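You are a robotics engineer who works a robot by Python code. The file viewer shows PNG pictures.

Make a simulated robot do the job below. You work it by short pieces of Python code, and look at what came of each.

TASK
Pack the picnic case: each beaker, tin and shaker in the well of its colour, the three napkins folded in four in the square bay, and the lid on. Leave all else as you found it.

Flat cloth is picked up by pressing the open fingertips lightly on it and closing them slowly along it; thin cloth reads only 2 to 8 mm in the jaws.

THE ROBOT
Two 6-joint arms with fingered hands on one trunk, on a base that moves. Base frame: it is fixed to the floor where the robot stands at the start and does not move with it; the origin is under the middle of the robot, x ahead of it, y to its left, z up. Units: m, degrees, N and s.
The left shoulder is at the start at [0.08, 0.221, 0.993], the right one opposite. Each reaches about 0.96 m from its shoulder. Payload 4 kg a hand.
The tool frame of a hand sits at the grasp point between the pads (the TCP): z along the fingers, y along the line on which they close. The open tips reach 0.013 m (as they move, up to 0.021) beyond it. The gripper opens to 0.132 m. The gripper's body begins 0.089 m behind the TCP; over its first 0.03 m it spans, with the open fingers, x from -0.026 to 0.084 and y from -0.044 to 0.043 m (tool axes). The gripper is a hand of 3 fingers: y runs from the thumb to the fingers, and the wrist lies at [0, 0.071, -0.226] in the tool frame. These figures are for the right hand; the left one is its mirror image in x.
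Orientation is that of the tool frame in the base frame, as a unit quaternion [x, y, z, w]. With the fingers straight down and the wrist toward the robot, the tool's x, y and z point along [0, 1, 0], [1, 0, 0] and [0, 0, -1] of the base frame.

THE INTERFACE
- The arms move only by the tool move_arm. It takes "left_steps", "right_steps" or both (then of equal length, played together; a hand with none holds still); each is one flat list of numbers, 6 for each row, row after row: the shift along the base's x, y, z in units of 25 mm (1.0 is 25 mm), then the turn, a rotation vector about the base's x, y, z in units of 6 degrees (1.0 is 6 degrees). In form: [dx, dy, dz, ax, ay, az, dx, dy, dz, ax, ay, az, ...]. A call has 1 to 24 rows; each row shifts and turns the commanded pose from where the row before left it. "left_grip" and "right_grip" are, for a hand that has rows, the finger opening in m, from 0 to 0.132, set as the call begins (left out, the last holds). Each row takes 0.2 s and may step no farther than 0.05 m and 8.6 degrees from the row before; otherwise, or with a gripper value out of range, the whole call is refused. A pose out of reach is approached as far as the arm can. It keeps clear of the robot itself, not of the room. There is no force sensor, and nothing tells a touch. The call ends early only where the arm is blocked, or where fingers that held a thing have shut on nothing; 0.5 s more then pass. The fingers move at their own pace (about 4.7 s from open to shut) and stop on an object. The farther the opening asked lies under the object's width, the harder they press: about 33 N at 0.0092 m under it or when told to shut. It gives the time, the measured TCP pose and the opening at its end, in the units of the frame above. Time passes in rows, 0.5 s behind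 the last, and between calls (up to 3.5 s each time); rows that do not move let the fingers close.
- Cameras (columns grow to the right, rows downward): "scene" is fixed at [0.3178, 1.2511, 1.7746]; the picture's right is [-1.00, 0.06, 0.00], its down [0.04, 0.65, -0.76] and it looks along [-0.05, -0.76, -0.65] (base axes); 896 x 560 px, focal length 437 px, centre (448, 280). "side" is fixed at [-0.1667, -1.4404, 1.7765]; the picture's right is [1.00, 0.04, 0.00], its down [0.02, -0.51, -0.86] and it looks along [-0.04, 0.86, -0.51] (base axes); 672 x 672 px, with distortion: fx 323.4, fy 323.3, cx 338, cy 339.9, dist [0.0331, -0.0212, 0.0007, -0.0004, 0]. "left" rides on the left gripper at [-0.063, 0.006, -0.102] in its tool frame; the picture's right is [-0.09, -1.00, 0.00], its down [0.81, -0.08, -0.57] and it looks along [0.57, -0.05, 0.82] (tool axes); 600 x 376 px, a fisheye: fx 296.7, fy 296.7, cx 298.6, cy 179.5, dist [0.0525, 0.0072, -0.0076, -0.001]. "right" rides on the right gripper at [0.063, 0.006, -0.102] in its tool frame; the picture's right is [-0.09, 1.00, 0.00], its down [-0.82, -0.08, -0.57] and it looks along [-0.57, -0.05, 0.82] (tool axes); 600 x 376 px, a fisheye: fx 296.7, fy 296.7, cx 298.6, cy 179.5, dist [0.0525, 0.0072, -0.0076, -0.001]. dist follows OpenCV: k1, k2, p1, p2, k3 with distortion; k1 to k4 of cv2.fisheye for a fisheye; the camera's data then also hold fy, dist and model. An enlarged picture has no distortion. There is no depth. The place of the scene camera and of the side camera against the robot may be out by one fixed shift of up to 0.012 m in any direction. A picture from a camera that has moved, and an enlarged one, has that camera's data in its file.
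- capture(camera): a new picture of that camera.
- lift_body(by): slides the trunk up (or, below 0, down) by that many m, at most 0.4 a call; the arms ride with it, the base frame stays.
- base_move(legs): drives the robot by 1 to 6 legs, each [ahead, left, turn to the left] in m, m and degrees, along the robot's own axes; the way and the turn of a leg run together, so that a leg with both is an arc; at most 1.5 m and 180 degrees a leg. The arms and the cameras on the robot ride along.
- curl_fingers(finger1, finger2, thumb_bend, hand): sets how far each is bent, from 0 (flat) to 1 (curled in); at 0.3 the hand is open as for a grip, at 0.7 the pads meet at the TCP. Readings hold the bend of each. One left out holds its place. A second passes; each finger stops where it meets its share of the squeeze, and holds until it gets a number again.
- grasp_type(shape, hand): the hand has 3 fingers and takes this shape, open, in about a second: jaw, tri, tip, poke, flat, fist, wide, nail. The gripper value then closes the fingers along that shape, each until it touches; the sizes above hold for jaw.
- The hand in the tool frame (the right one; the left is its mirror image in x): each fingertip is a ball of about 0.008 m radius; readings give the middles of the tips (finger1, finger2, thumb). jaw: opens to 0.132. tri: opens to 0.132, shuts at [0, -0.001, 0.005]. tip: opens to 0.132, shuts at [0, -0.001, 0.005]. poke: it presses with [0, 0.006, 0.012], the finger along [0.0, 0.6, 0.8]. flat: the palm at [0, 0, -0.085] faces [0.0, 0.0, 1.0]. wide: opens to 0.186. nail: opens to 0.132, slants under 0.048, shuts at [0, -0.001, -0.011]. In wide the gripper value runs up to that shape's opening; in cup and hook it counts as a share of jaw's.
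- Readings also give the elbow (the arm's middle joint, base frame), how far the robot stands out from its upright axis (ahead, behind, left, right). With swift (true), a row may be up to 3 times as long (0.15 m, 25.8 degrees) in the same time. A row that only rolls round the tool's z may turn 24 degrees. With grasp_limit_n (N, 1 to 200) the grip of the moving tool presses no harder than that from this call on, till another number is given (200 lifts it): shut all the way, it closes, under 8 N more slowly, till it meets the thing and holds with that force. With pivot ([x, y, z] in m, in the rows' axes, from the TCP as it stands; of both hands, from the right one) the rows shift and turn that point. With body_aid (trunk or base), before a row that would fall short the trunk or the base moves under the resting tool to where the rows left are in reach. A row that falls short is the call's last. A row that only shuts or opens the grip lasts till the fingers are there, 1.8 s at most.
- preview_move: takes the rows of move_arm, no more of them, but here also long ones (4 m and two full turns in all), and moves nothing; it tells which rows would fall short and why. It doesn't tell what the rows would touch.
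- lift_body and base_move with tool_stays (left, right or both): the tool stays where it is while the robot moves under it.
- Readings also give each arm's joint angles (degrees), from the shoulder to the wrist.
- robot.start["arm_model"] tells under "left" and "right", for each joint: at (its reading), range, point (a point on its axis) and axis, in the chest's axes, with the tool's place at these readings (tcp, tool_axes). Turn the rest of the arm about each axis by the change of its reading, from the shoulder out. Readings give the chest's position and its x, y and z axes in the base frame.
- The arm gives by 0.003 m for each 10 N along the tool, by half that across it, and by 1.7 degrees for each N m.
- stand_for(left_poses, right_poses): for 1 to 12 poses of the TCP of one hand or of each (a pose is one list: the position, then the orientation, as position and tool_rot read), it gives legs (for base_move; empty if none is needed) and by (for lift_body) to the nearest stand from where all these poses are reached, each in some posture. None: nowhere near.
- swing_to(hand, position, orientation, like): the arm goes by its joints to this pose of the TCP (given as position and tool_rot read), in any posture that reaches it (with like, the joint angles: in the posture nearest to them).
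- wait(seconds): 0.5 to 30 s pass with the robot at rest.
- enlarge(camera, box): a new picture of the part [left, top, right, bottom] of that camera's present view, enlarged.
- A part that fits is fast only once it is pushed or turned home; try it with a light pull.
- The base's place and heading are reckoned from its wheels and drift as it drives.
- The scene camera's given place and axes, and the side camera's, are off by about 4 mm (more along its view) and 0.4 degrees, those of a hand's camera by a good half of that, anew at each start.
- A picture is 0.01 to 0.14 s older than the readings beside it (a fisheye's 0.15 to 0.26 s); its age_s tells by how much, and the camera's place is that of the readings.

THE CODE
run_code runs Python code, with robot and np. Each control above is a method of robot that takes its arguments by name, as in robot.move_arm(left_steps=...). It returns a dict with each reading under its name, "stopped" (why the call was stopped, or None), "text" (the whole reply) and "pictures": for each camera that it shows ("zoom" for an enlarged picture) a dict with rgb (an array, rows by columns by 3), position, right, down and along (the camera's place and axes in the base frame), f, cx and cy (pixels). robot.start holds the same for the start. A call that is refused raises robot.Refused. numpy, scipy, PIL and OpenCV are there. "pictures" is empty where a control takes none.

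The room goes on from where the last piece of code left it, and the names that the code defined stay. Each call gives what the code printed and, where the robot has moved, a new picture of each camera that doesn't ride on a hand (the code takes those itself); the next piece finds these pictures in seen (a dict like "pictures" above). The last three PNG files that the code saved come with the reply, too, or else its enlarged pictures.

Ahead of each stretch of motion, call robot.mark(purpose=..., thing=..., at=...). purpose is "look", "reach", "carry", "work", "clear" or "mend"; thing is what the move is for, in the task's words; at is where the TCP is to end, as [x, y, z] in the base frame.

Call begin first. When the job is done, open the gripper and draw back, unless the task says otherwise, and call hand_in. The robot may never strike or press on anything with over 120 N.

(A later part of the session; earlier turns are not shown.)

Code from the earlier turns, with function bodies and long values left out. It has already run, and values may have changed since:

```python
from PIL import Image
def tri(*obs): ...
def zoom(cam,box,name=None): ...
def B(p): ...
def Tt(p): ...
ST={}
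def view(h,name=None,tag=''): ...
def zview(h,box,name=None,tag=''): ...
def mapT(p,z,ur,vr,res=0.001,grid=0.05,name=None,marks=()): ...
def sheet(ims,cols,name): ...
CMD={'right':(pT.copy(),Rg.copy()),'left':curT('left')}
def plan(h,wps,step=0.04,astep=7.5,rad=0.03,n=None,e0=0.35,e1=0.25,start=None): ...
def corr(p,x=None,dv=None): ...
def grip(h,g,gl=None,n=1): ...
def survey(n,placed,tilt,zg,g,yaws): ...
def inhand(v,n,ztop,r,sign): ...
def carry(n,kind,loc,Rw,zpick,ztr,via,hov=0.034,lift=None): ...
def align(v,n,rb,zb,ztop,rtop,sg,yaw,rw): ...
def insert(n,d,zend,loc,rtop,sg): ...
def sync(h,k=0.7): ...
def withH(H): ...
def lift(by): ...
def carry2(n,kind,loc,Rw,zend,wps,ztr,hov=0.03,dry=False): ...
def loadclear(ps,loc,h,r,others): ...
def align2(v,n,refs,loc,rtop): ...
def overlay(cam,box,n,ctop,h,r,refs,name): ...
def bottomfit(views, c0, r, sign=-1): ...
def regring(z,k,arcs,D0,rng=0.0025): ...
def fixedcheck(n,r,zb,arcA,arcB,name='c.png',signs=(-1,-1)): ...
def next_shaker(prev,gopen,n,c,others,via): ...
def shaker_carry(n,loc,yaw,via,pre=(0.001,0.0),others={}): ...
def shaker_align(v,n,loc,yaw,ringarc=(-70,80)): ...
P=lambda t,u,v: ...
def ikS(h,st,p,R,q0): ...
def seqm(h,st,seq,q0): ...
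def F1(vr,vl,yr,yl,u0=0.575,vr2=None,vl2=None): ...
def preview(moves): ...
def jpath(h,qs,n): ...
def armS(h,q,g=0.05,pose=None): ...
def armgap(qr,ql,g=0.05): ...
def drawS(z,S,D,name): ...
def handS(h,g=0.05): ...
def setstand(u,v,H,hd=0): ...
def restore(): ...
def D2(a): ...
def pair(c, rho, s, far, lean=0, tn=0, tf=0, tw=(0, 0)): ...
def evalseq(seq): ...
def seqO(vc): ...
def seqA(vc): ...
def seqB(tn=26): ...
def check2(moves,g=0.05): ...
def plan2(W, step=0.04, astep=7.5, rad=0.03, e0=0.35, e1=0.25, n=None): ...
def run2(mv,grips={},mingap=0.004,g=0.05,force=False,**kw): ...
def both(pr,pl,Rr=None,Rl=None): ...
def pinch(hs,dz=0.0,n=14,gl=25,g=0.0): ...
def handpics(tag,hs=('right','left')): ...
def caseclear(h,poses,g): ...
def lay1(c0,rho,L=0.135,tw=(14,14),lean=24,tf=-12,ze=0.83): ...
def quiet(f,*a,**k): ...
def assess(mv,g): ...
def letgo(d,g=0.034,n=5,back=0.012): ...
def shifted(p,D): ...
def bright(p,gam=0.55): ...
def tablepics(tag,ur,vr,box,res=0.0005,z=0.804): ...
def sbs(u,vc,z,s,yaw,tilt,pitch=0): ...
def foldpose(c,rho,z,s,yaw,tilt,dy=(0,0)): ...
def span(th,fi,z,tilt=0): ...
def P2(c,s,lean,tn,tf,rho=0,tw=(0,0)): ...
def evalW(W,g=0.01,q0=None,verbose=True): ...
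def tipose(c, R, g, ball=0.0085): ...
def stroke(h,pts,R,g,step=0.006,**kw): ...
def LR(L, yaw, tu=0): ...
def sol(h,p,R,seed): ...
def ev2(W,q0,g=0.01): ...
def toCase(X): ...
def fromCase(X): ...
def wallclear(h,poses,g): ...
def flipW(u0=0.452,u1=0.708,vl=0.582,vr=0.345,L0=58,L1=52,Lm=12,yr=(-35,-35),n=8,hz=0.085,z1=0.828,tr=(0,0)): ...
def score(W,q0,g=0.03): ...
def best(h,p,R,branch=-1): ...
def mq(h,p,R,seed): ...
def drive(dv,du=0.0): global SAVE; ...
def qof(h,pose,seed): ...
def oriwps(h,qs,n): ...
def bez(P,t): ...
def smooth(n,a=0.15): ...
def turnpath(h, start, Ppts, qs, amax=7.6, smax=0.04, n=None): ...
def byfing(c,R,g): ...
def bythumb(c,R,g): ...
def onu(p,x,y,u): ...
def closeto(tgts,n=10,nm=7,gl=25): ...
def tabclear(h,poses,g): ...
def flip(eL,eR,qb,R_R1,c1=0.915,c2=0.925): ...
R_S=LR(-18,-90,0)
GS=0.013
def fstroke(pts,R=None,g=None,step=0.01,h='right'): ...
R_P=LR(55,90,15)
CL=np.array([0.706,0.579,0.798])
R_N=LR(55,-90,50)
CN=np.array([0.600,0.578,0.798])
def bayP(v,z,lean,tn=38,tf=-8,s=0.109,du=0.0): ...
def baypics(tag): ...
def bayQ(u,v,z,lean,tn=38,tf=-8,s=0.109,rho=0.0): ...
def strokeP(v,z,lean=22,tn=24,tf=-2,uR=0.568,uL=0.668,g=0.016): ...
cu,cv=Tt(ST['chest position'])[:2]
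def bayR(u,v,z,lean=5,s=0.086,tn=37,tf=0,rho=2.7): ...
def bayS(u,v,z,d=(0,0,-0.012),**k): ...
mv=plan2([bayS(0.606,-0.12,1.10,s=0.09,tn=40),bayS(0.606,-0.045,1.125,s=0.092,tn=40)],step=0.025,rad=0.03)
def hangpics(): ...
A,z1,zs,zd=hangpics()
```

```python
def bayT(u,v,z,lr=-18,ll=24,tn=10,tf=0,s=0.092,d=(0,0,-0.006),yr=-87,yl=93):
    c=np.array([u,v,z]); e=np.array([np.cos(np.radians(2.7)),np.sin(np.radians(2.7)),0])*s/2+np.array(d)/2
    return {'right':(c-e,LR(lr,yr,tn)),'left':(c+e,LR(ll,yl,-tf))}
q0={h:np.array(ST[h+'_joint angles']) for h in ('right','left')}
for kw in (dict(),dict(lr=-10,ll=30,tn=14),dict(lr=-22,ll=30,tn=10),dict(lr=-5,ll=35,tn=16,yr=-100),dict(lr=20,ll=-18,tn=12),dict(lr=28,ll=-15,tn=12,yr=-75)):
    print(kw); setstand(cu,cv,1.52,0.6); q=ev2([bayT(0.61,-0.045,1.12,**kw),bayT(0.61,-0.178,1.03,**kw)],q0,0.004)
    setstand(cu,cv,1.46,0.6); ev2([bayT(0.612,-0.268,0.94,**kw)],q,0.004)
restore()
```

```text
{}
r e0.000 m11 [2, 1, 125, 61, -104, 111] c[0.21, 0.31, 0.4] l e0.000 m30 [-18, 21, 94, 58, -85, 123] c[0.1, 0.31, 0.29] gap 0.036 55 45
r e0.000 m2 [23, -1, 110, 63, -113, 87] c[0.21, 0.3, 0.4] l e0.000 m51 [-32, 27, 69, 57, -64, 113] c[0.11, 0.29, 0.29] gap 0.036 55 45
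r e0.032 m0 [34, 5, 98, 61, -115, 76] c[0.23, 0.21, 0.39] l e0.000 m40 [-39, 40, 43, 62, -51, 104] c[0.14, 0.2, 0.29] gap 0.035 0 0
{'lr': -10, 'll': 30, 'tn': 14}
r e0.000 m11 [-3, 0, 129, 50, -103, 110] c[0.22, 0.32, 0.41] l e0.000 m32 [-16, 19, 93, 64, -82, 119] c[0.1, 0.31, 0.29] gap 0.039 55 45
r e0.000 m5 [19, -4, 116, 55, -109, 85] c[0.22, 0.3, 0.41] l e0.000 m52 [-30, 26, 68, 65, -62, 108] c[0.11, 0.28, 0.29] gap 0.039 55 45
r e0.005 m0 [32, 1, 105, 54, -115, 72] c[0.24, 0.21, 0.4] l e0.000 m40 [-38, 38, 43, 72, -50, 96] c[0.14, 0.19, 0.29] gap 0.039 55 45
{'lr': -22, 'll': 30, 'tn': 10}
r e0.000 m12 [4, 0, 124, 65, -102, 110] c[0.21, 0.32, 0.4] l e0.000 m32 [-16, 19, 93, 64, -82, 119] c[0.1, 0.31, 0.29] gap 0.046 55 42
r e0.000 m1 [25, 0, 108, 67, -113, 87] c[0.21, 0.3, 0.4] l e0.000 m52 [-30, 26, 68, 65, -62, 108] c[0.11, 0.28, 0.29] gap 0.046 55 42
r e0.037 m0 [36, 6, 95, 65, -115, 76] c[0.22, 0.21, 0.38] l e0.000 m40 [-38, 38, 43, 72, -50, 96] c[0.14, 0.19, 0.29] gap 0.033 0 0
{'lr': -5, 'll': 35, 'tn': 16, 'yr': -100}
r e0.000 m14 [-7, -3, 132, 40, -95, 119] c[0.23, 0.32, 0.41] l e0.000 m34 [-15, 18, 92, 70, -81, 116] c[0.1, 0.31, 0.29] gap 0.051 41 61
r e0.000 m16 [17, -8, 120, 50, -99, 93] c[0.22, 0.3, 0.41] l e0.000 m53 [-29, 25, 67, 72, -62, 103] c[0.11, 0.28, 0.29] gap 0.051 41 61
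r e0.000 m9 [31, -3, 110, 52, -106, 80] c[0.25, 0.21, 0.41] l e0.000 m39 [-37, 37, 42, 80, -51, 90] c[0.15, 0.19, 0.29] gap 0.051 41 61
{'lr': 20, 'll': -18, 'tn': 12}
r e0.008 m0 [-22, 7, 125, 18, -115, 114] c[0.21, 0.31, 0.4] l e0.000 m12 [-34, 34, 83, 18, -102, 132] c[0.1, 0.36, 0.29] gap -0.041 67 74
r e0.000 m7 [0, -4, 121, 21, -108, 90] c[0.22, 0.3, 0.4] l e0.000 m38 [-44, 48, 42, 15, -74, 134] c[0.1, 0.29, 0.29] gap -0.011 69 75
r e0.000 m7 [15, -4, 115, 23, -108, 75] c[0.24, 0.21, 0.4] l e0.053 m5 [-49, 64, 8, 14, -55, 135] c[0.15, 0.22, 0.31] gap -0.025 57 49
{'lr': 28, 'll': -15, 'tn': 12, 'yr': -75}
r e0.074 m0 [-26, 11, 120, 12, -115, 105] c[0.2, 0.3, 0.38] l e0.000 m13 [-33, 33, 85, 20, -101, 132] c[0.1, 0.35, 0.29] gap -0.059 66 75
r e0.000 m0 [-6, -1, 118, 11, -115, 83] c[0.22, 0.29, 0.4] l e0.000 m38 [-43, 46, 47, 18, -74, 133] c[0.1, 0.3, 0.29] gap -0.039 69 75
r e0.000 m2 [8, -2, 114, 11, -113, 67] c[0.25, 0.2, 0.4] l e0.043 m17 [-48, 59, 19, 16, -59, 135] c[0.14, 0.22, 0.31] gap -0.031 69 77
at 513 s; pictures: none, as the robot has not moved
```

```python
KW=dict(lr=-3,ll=35,tn=14,tf=-4,yr=-100)
w1=bayT(0.607,-0.04,1.122,lr=0,ll=28,tn=30,tf=-2,yr=-97); w2=bayT(0.608,-0.04,1.118,**KW)
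mv=plan2([w1,w2],step=0.025,rad=0.001)
run2(mv,{},g=0.004)
A,z1,zs,zd=hangpics()
```

```text
right 8 rows err 0.0000 marg 8 shelf/table/wall [0.224 0.319 0.411] q [-10.  -2. 131.  38. -97. 122.] maxdq 6
left 8 rows err 0.0001 marg 23 shelf/table/wall [0.104 0.305 0.292] q [-15.  15.  96.  69. -78. 115.] maxdq 7
arm gap 0.035 at row 0 (np.int64(55), np.int64(63))
right 8 rows err 0.0000 marg 8 shelf/table/wall [0.224 0.319 0.411] q [-10.  -2. 131.  38. -97. 122.] maxdq 6
left 8 rows err 0.0001 marg 23 shelf/table/wall [0.104 0.305 0.292] q [-15.  15.  96.  69. -78. 115.] maxdq 7
  right at [ 0.5624 -0.0398  1.1216] off [0.4 2.3 0.6] 0.2 deg gap 0.0 H 1.5194
  left at [ 0.654  -0.0357  1.1157] off [0.1 2.1 0.7] 0.2 deg gap 0.0 H 1.5194
at 516 s; pictures: scene, side, a.png, c.png, b.png
```

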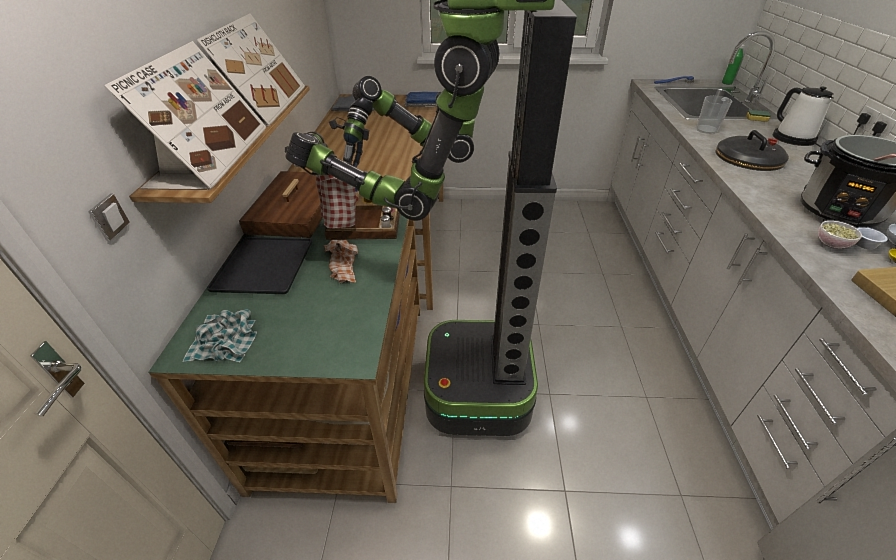

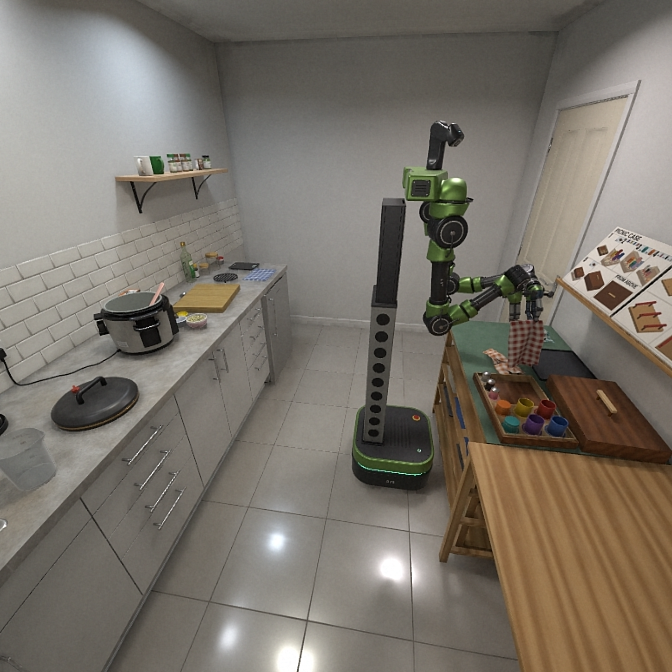

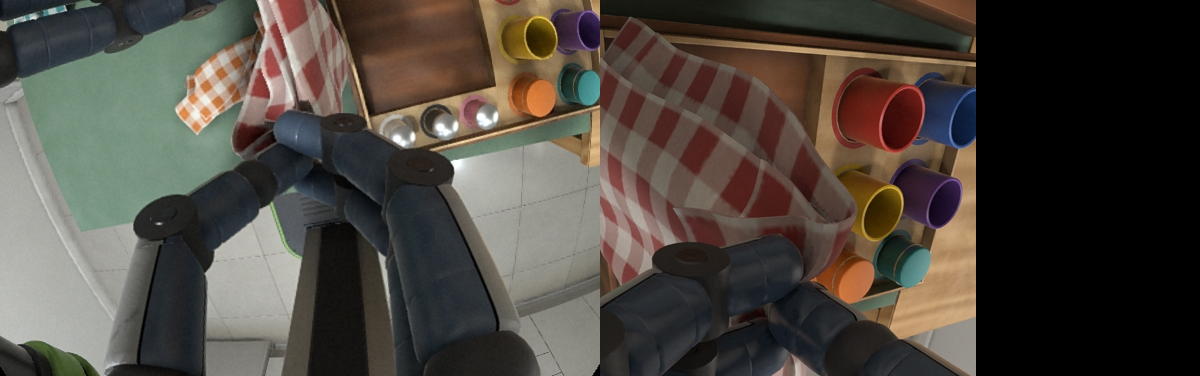

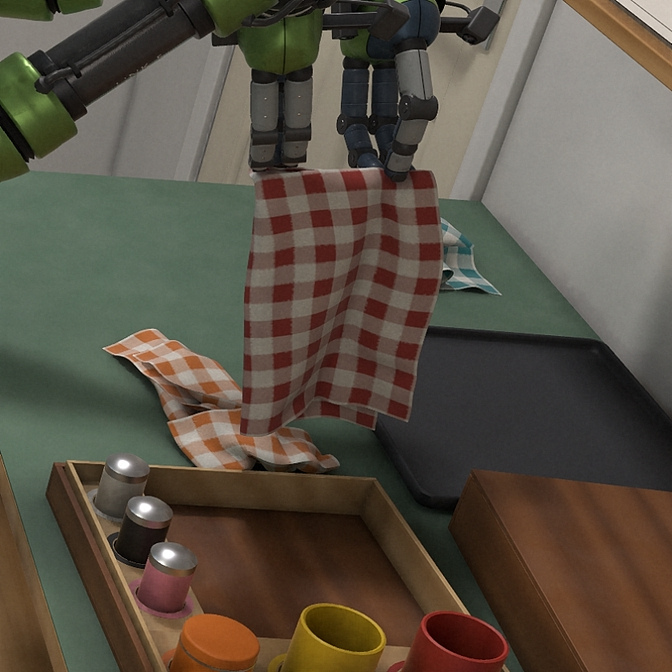

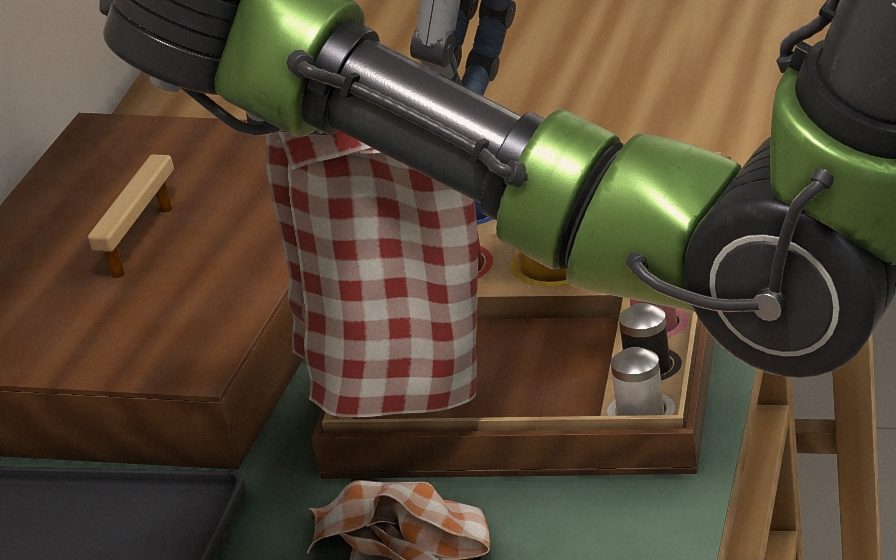

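```python
for nm,a,b in (('near',(243,432),(476,398)),('outer far',(410,418),(293,352)),('inner far',(375,428),(312,400)),('top far',(435,172),(266,133))):
    X,e=tri((zd,*a),(zs,*b)); print(nm,Tt(X).round(4),e)
a=view('left','a.png'); z1=zview('left',[120,0,400,240],'b.png')
```

```text
near [ 0.591  -0.0702  0.8745] [0.0082, 0.0082]
outer far [ 0.7143 -0.0763  0.9053] [0.0075, 0.0075]
inner far [ 0.7008 -0.0559  0.8797] [0.0077, 0.0077]
top far [ 0.6862 -0.0265  1.1029] [0.0149, 0.0149]
at 516 s; pictures: a.png, b.png
```

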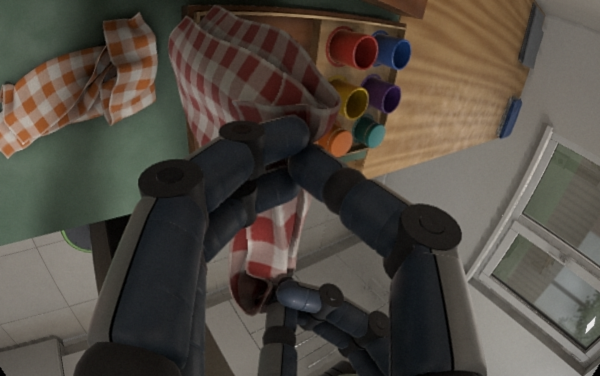

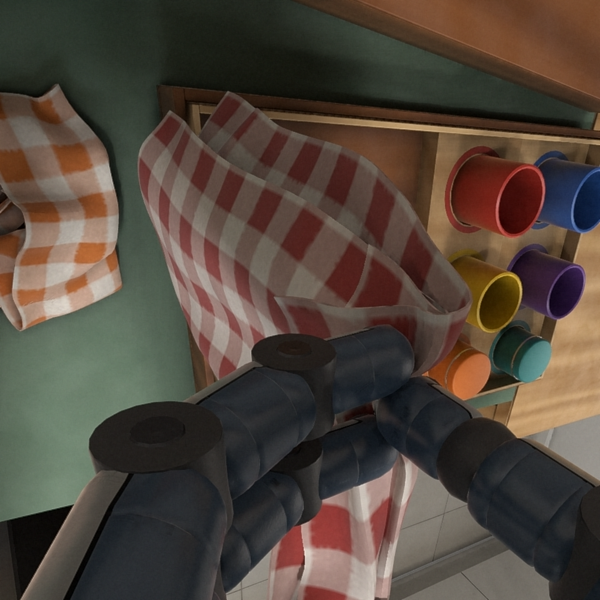

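```python
q0={h:np.array(ST[h+'_joint angles']) for h in ('right','left')}
for bv in (0.43,0.50):
    print(bv); setstand(0.119,bv,1.46,0.6)
    q=ev2([bayT(0.63,0.35,1.055,**KW),bayT(0.645,0.46,0.93,lr=10,ll=38,tn=20,tf=-6,yr=-95),bayT(0.65,0.565,0.825,lr=25,ll=40,tn=25,tf=-8,yr=-92)],q0,0.004)
    setstand(0.119,bv,1.41,0.6)
    ev2([{'right':byfing([0.70,0.53,0.809],R_S,GS),'left':(np.array([0.70,0.65,0.815]),R_P)},{'right':bythumb([0.585,0.61,0.778],R_N,0.04),'left':byfing(CL,R_P,0.002)},{'right':bythumb(CN,R_N,0.002),'left':byfing(CL,R_P,0.002)}],q,0.02)
restore()
```

```text
0.43
r e0.000 m17 [-10, -1, 130, 38, -96, 121] c[0.2, 0.26, 0.39] l e0.000 m36 [-14, 16, 94, 69, -78, 114] c[0.14, 0.25, 0.28] gap 0.041 41 61
r e0.000 m40 [-34, 1, 106, 15, -74, 120] c[0.27, 0.2, 0.39] l e0.000 m31 [0, 14, 75, 78, -84, 87] c[0.27, 0.17, 0.26] gap 0.031 55 45
r e0.000 m41 [-50, 17, 67, -5, -58, 130] c[0.38, 0.08, 0.39] l e0.000 m24 [13, 25, 38, 79, -91, 58] c[0.41, 0.09, 0.26] gap 0.016 55 46
r e0.000 m47 [-21, 27, 56, 58, -68, 95] c[0.13, 0.08, 0.24] l e0.051 m10 [25, 37, 13, 85, -105, 42] c[0.5, 0.15, 0.28] gap 0.044 34 30
r e0.000 m39 [-65, 26, 46, -38, -63, 133] c[0.5, 0.05, 0.47] l e0.000 m16 [17, 29, 27, 91, -98, 48] c[0.45, 0.08, 0.27] gap 0.001 70 71
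r e0.000 m43 [-63, 22, 52, -37, -64, 129] c[0.5, 0.04, 0.45] l e0.000 m16 [17, 29, 27, 91, -98, 48] c[0.45, 0.08, 0.27] gap 0.012 70 71
0.5
r e0.000 m12 [3, -2, 130, 44, -103, 114] c[0.2, 0.26, 0.39] l e0.000 m44 [-22, 19, 90, 66, -71, 115] c[0.14, 0.26, 0.28] gap 0.041 41 61
r e0.000 m35 [-24, -4, 112, 20, -77, 111] c[0.27, 0.2, 0.39] l e0.000 m39 [-9, 15, 73, 78, -75, 88] c[0.27, 0.17, 0.26] gap 0.031 55 45
r e0.000 m48 [-44, 8, 79, -2, -61, 123] c[0.38, 0.08, 0.39] l e0.000 m31 [5, 22, 43, 83, -83, 61] c[0.41, 0.09, 0.26] gap 0.016 55 46
r e0.000 m39 [-14, 22, 62, 58, -75, 93] c[0.13, 0.08, 0.24] l e0.000 m16 [18, 25, 34, 92, -99, 52] c[0.51, 0.15, 0.27] gap 0.046 34 30
r e0.000 m45 [-61, 13, 65, -36, -66, 125] c[0.53, 0.05, 0.47] l e0.000 m23 [9, 23, 37, 96, -91, 51] c[0.45, 0.08, 0.27] gap 0.013 70 71
r e0.000 m48 [-58, 11, 69, -35, -65, 122] c[0.51, 0.04, 0.45] l e0.000 m23 [9, 23, 37, 96, -91, 51] c[0.45, 0.08, 0.27] gap 0.030 70 71
at 516 s; pictures: none, as the robot has not moved
```

```python
robot.mark(purpose='mend',thing='red napkin',at=B(np.array([0.70,0.565,0.825])).tolist())
drive(0.458,0.013)
lift(-0.055); SAVE={k:ST[k] for k in ('chest position','chest axes')}
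A=[view(h,None,'arr') for h in ('right','left')]; sheet([Image.fromarray(a['rgb']) for a in A],2,'a.png')
sheet([mapT(corr(a),0.80,(0.45,0.95),(0.2,0.7),res=0.00085) for a in A],2,'b.png')
```

```text
[0.1666, 0.4892, -5.3] [0.1153 0.4998 1.5194] {'right': [0.572, 0.418, 1.122], 'left': [0.663, 0.422, 1.116]}
right off [0.9 2.4 0.6]
left off [0.2 2.3 0.4]
at 521 s; pictures: scene, side, a.png, b.png
```

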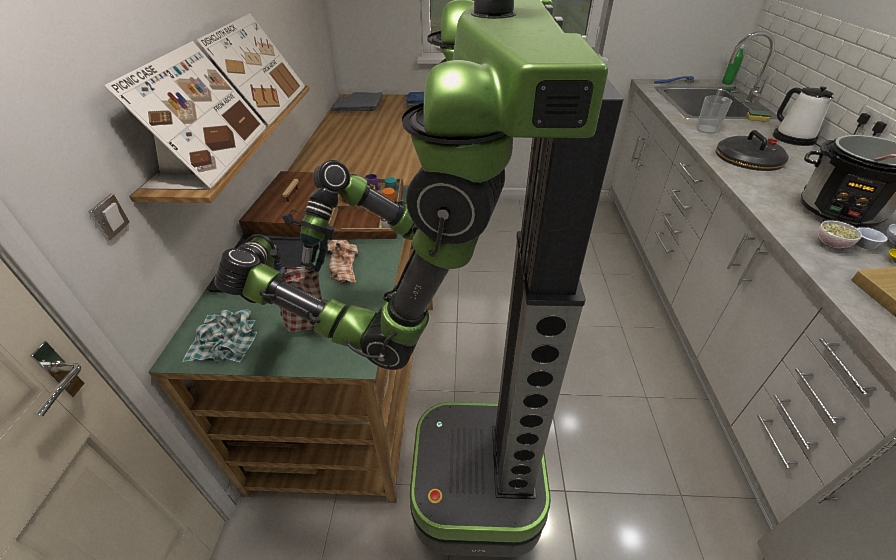

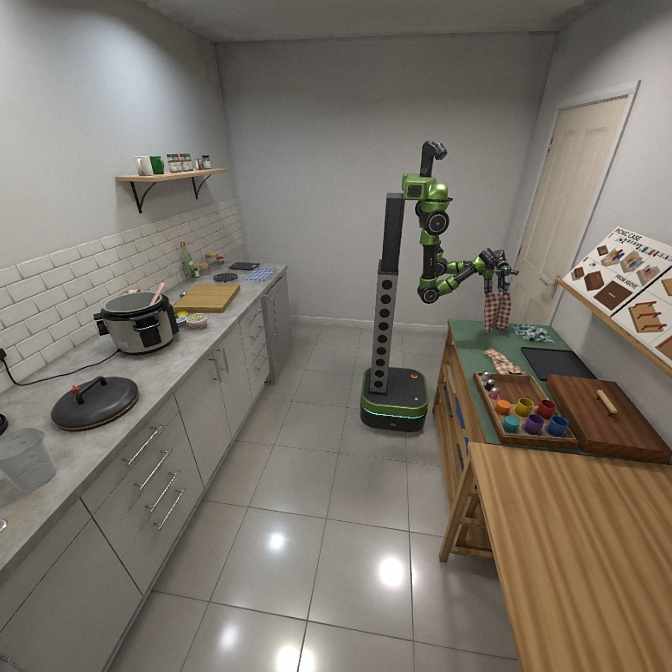

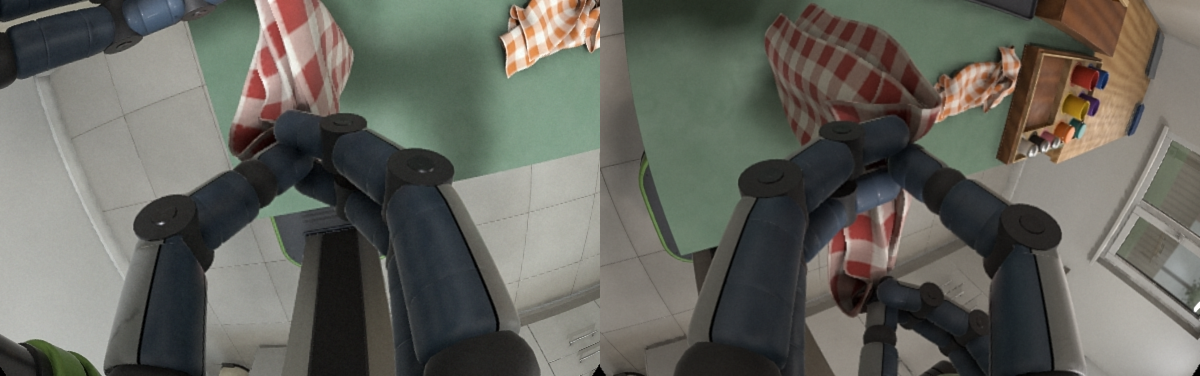

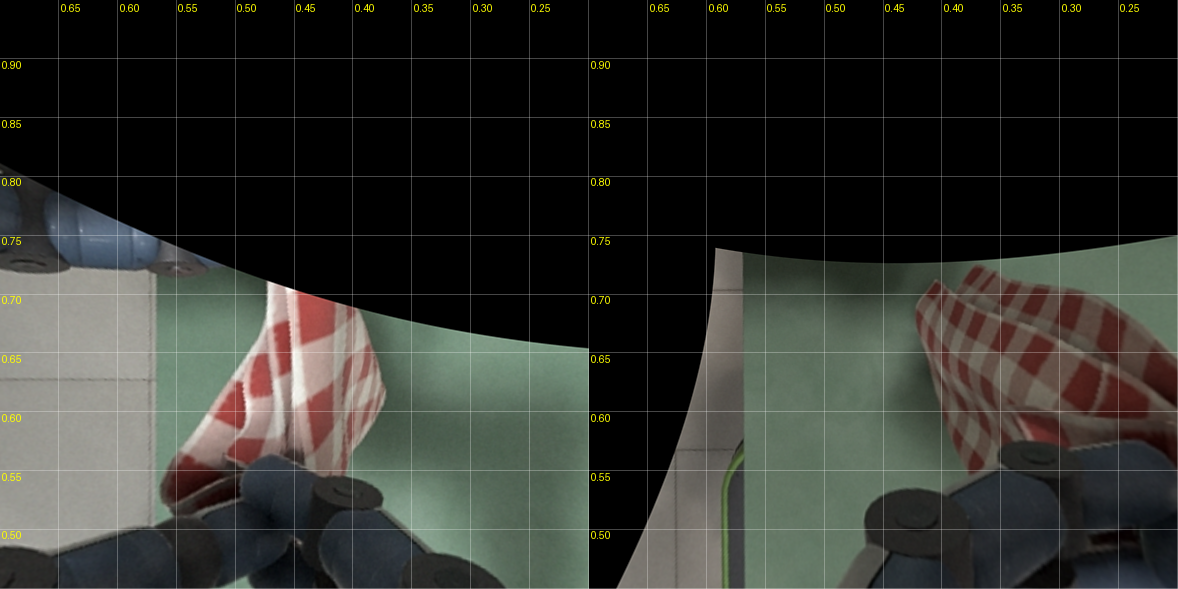

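```python
VE=0.567
W=[bayT(0.63,0.35,1.055,d=(0,0,-0.012),**KW),bayT(0.643,0.455,0.94,lr=10,ll=38,tn=20,tf=-6,yr=-95,d=(0,0,-0.008)),bayT(0.648,0.553,0.852,lr=22,ll=40,tn=25,tf=-8,yr=-92,d=(0,0.002,-0.002)),bayT(0.648,0.560,0.826,lr=24,ll=40,tn=25,tf=-8,yr=-92,d=(0,0.002,0))]
mv=plan2(W,step=0.03,rad=0.015)
print([min(tabclear(h,mv[h],0.004)) for h in mv])
run2(mv,{},g=0.004)
handpics('rl1'); zs=zoom('scene',[245,295,365,395],'c.png')
```

```text
[0.007, 0.004]
right 15 rows err 0.0000 marg 13 shelf/table/wall [0.201 0.082 0.388] q [-43.   7.  79.  -1. -59. 122.] maxdq 7
left 15 rows err 0.0000 marg 32 shelf/table/wall [0.143 0.088 0.265] q [  4.  22.  43.  83. -83.  61.] maxdq 6
arm gap 0.017 at row 14 (np.int64(55), np.int64(46))
right 15 rows err 0.0000 marg 13 shelf/table/wall [0.201 0.082 0.388] q [-43.   7.  79.  -1. -59. 122.] maxdq 7
left 15 rows err 0.0000 marg 32 shelf/table/wall [0.143 0.088 0.265] q [  4.  22.  43.  83. -83.  61.] maxdq 6
  right at [0.6023 0.5585 0.8256] off [ 0.3  1.7 -0.4] 0.2 deg gap 0.0 H 1.4648
  left at [0.6943 0.5649 0.825 ] off [ 0.3  1.7 -1. ] 0.3 deg gap 0.0 H 1.4648
at 526 s; pictures: scene, side, a.png, b.png, c.png
```

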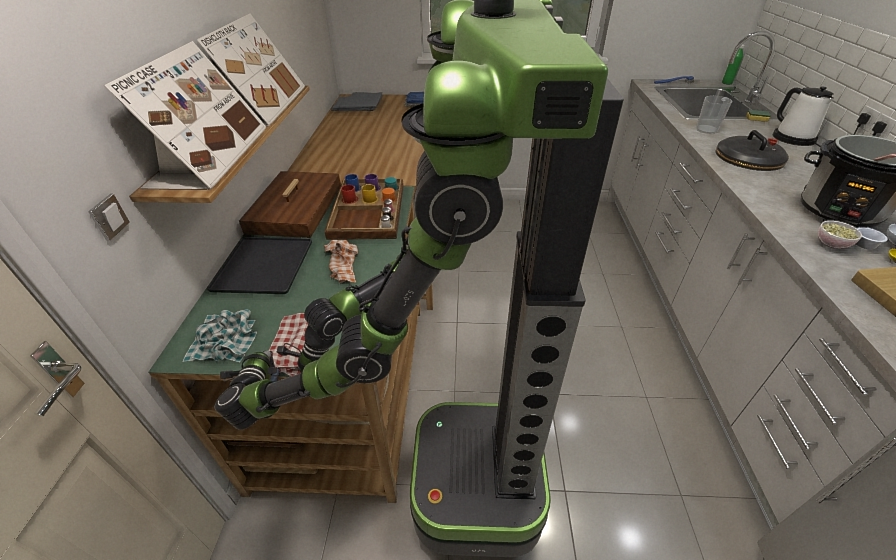

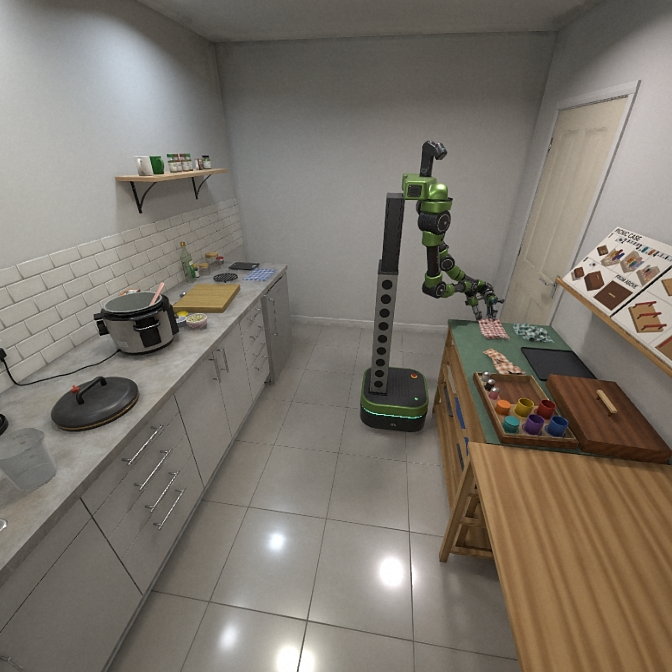

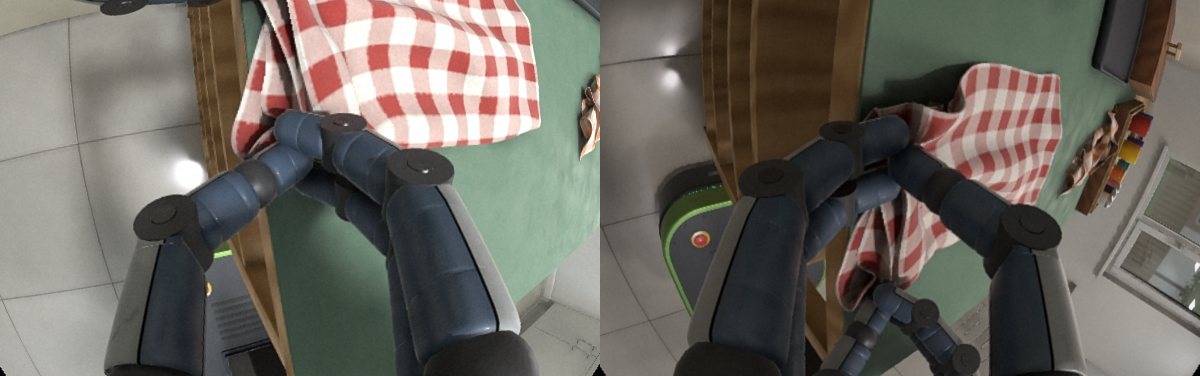

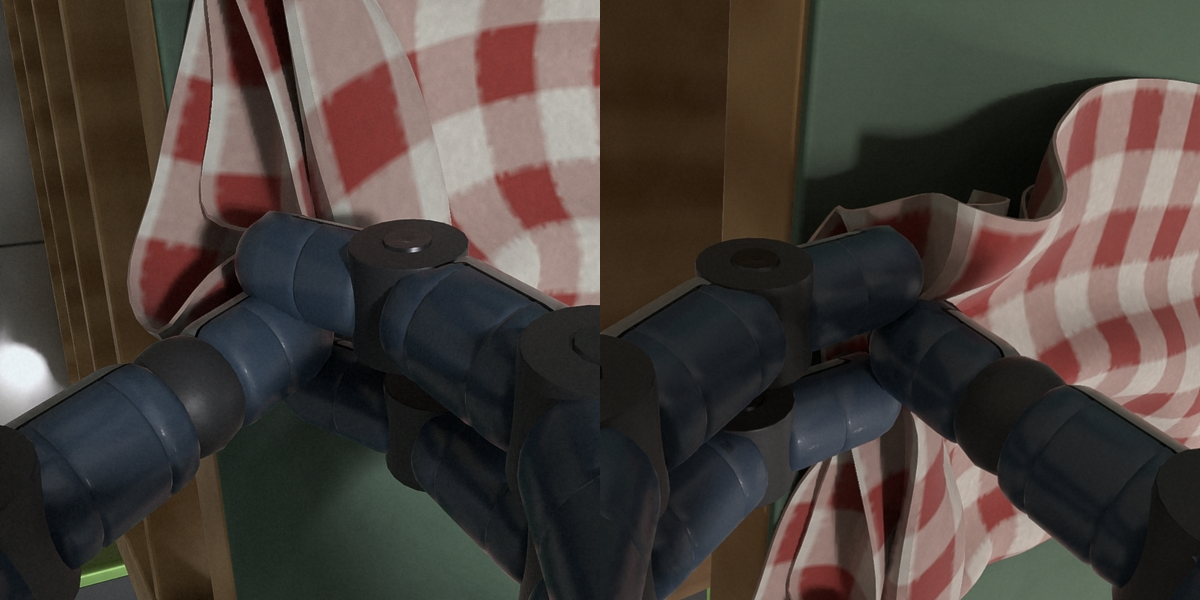

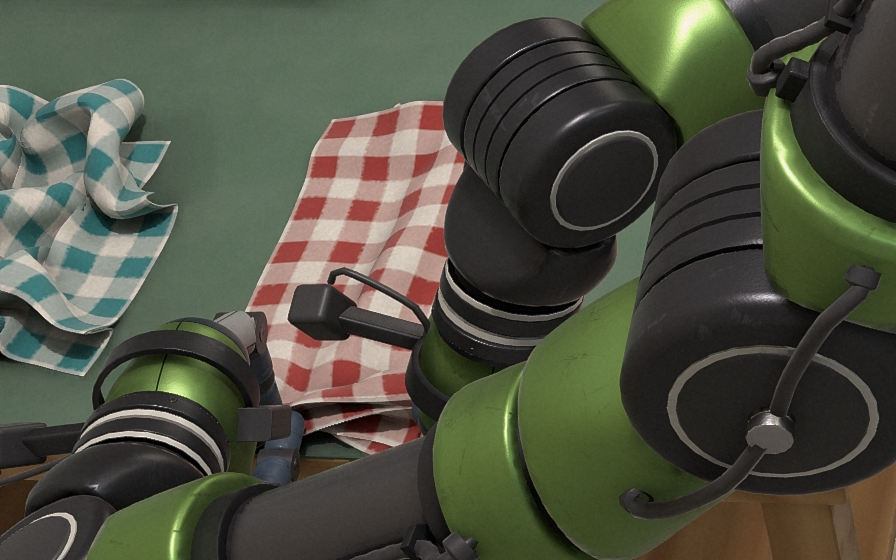

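```python
K2=dict(lr=24,ll=36,tn=25,tf=-4,yr=-92,d=(0,0.008,0))
W=[bayT(0.648,0.575,0.842,**K2),bayT(0.648,0.607,0.838,**K2),bayT(0.648,0.606,0.817,**K2),bayT(0.648,0.572,0.818,**K2)]
mv=plan2(W,step=0.018,rad=0.008)
print([min(tabclear(h,mv[h],0.004)) for h in mv])
run2(mv,{},g=0.004,force=True)
handpics('rl2'); zs=zoom('scene',[250,345,330,395],'c.png')
```

```text
[0.001, 0.007]
right 8 rows err 0.0001 marg 46 shelf/table/wall [0.373 0.076 0.393] q [-44.   8.  77.  -1. -58. 123.] maxdq 4
left 8 rows err 0.0000 marg 27 shelf/table/wall [0.401 0.091 0.257] q [  4.  25.  39.  78. -84.  63.] maxdq 6
arm gap 0.018 at row 1 (np.int64(55), np.int64(61))
right 8 rows err 0.0001 marg 46 shelf/table/wall [0.373 0.076 0.393] q [-44.   8.  77.  -1. -58. 123.] maxdq 4
left 8 rows err 0.0000 marg 27 shelf/table/wall [0.401 0.091 0.257] q [  4.  25.  39.  78. -84.  63.] maxdq 6
  right at [0.6028 0.5687 0.8188] off [0.7 2.9 0.8] 0.1 deg gap 0.0 H 1.4649
  left at [0.6947 0.5812 0.8173] off [ 0.7  3.  -0.7] 0.3 deg gap 0.0 H 1.4649
at 528 s; pictures: scene, side, a.png, b.png, c.png
```

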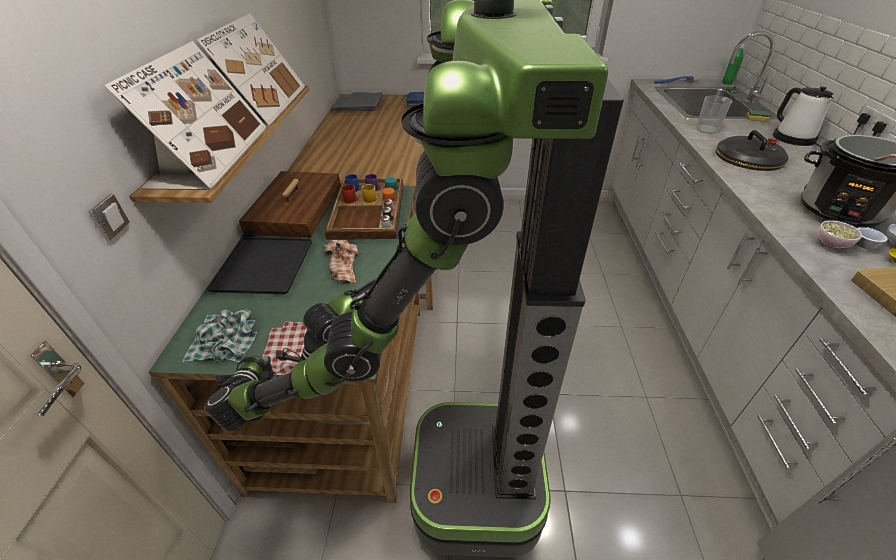

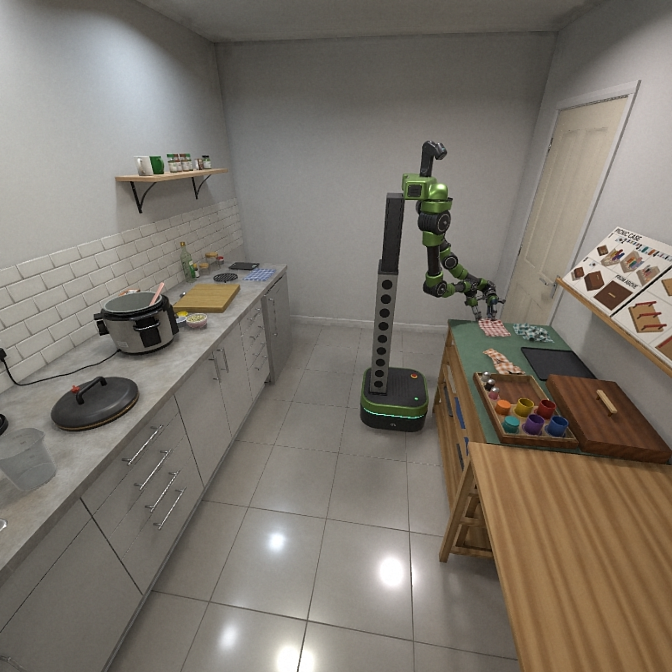

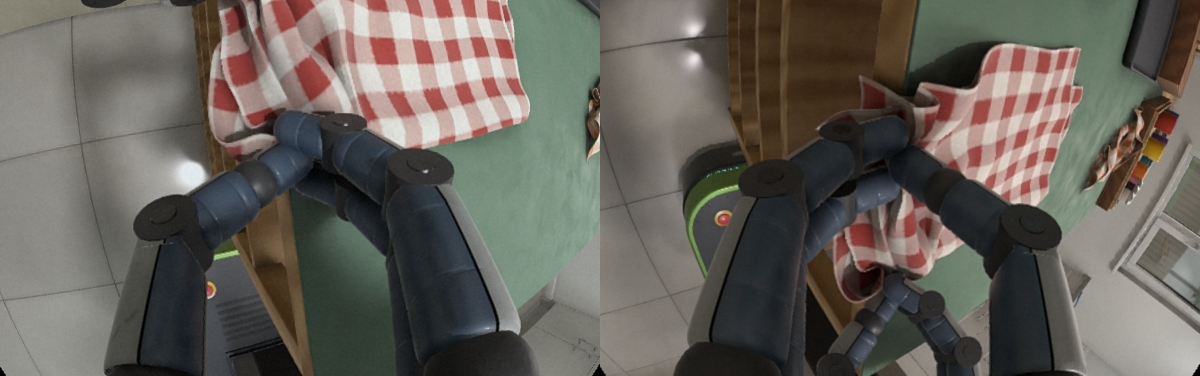

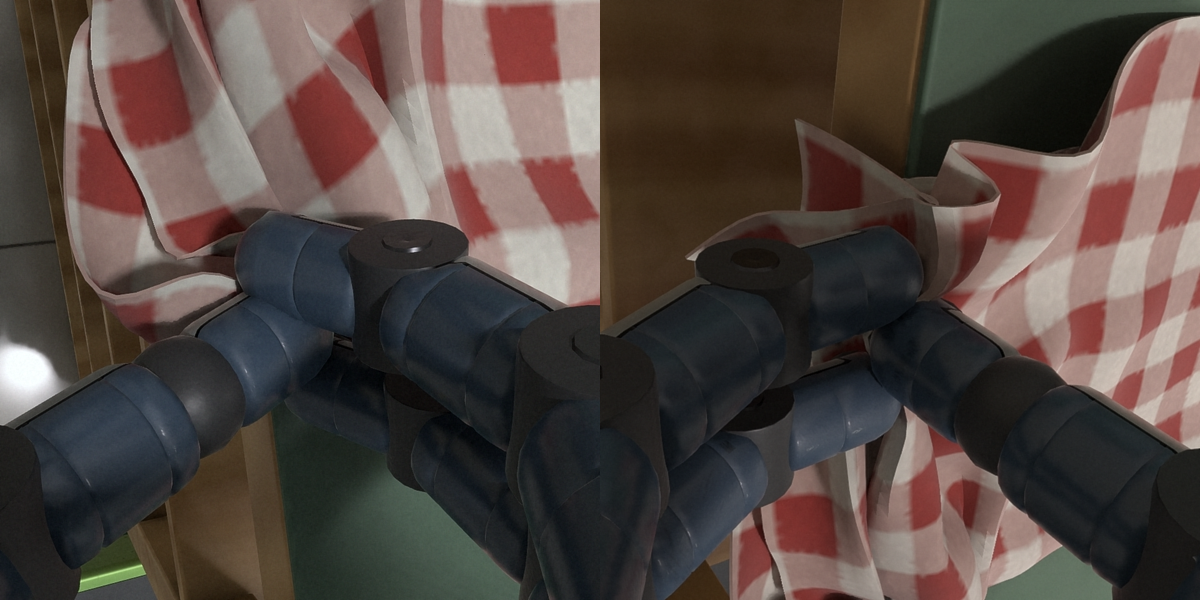

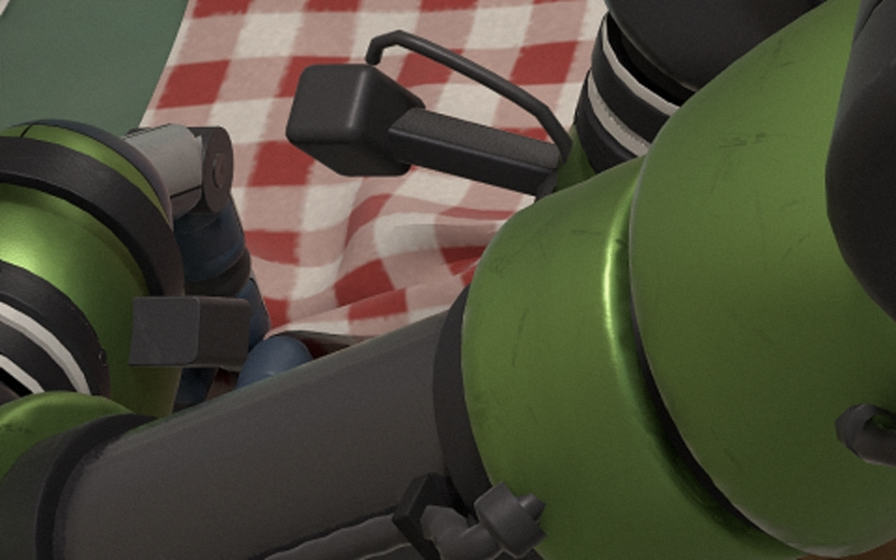

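```python
mv=plan2([bayT(0.648,0.556,0.8215,**{**K2,'d':(0,0.002,0)})],step=0.01)
run2(mv,{},g=0.004,force=True)
grip(['right','left'],0.03,n=2)
W=[{'right':(CMD['right'][0]+[0,0,0.04],CMD['right'][1]),'left':(CMD['left'][0]+[0,0.012,0.04],CMD['left'][1])},
   {'right':(np.array([0.66,0.535,0.925]),LR(-12,-90,5)),'left':(np.array([0.70,0.665,0.89]),R_P)}]
mv=plan2(W,step=0.03,rad=0.02)
run2(mv,{'right':GS,'left':0.04} if False else {},g=0.03)
lift(-0.055); SAVE={k:ST[k] for k in ('chest position','chest axes')}
handpics('rl3'); zs=zoom('scene',[250,345,330,395],'c.png')
```

```text
right 4 rows err 0.0001 marg 50 shelf/table/wall [0.372 0.076 0.393] q [-42.   7.  79.  -1. -59. 121.] maxdq 1
left 4 rows err 0.0001 marg 32 shelf/table/wall [0.395 0.085 0.257] q [  2.  24.  41.  78. -82.  65.] maxdq 1
arm gap 0.014 at row 3 (np.int64(55), np.int64(61))
right 4 rows err 0.0001 marg 50 shelf/table/wall [0.372 0.076 0.393] q [-42.   7.  79.  -1. -59. 121.] maxdq 1
left 4 rows err 0.0001 marg 32 shelf/table/wall [0.395 0.085 0.257] q [  2.  24.  41.  78. -82.  65.] maxdq 1
  right at [0.6027 0.5547 0.8216] off [0.7 1.9 0.1] 0.2 deg gap 0.0 H 1.4648
  left at [0.6944 0.5616 0.821 ] off [ 0.5  2.4 -0.5] 0.3 deg gap 0.0 H 1.4648
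  right gap 0.0293 [[0.0115, 0.0218, 0.0049], [-0.0121, 0.0235, 0.005], [0.0007, -0.0244, 0.0043]] off [0.5 2.  0.4]
  left gap 0.0328 [[-0.0123, 0.0271, 0.0058], [0.0123, 0.0206, 0.0042], [-0.0008, -0.0237, 0.0041]] off [1.4 2.1 1.7]
right 9 rows err 0.0000 marg 36 shelf/table/wall [0.17  0.09  0.293] q [-16.  13.  87.  48. -79. 105.] maxdq 9
left 9 rows err 0.0000 marg 15 shelf/table/wall [0.386 0.098 0.257] q [  19.   23.   42.   92. -100.   57.] maxdq 7
arm gap 0.017 at row 0 (np.int64(55), np.int64(61))
right 9 rows err 0.0000 marg 36 shelf/table/wall [0.17  0.09  0.293] q [-16.  13.  87.  48. -79. 105.] maxdq 9
left 9 rows err 0.0000 marg 15 shelf/table/wall [0.386 0.098 0.257] q [  19.   23.   42.   92. -100.   57.] maxdq 7
  right at [0.6607 0.5371 0.9253] off [0.7 2.1 0.3] 0.4 deg gap 0.0293 H 1.4648
  left at [0.7    0.6672 0.8891] off [-0.   2.2 -0.9] 0.2 deg gap 0.0308 H 1.4648
right off [0.9 2.1 1.4]
left off [0.7 2.5 0. ]
at 535 s; pictures: scene, side, a.png, b.png, c.png
```

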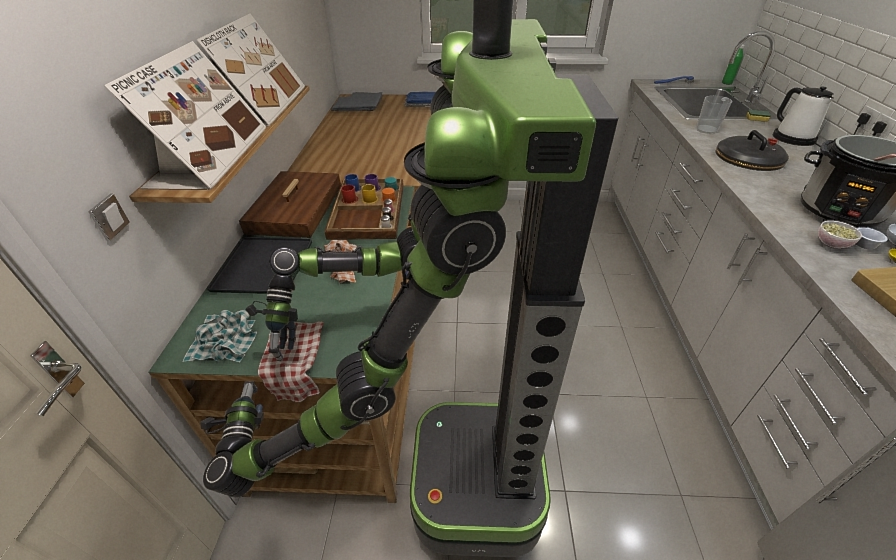

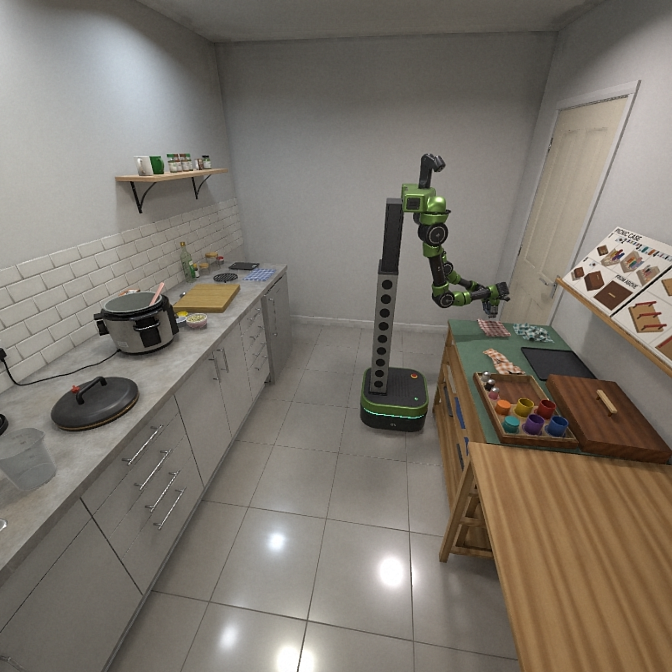

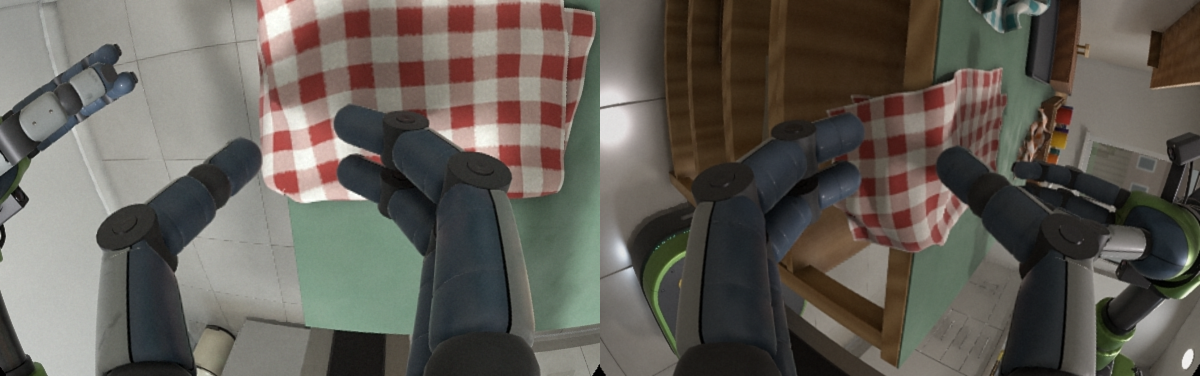

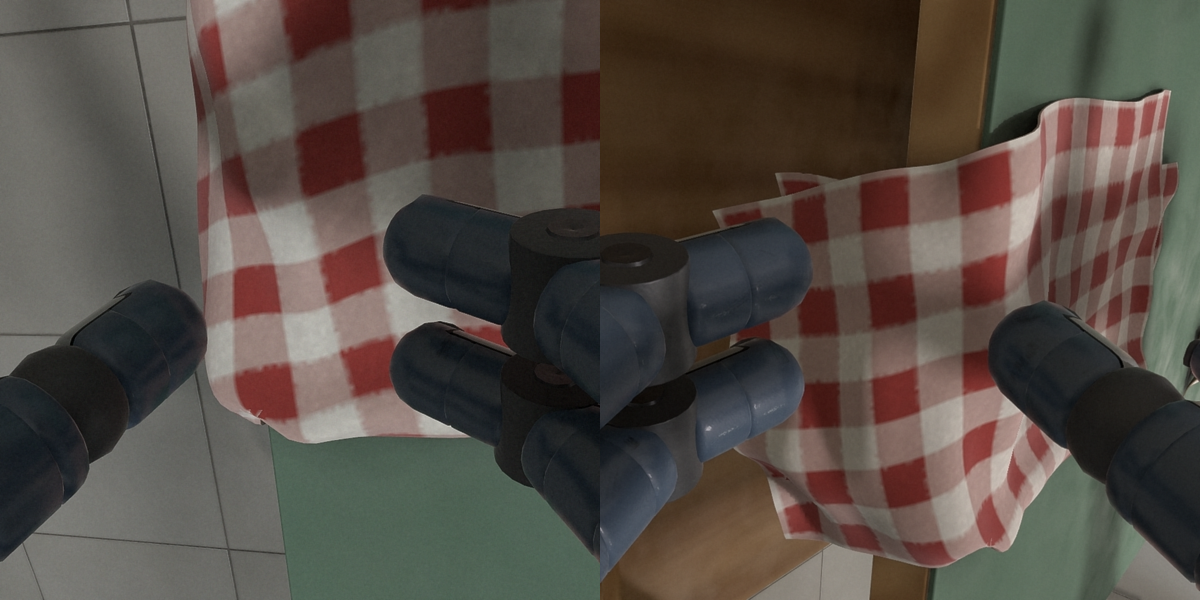

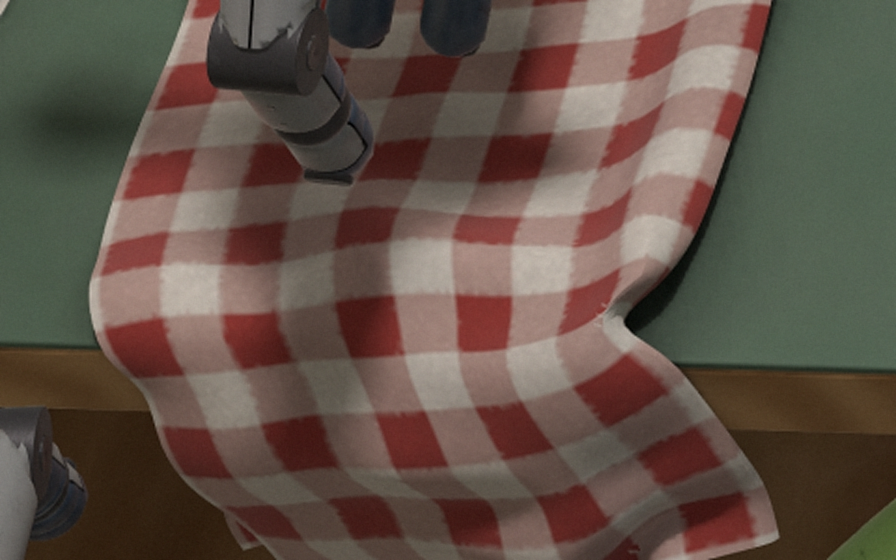

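```python
R_T=LR(22,-90,5)
pr=plan('right',[bythumb([0.648,0.43,0.845],R_T,0.03),bythumb([0.648,0.425,0.8085],R_T,0.03)],step=0.03,rad=0.015)
pr+=[pr[-1]]+plan('right',[bythumb([0.648,0.39,0.8085],R_T,0.03)],step=0.01,start=pr[-1])
run2({'right':pr},{},g=0.03,force=True)
def endpics(tag):
    A=[view(h,None,tag) for h in ('right','left')]; sheet([Image.fromarray(a['rgb']) for a in A],2,'a.png')
    zl=zview('left',[200,40,420,280],'b.png',tag); zs=zoom('scene',[240,305,360,410],'c.png'); return A,zl,zs
A,zl,zs=endpics('rl4')
```

```text
right 15 rows err 0.0001 marg 22 shelf/table/wall [0.173 0.084 0.294] q [-13.  10.  88.  17. -90. 102.] maxdq 7
arm gap 0.085 at row 0 (np.int64(34), np.int64(33))
right 15 rows err 0.0001 marg 22 shelf/table/wall [0.173 0.084 0.294] q [-13.  10.  88.  17. -90. 102.] maxdq 7
  right at [0.6486 0.3735 0.8242] off [1.  3.8 3.2] 0.3 deg gap 0.0306 H 1.4098
at 539 s; pictures: scene, side, a.png, b.png, c.png
```

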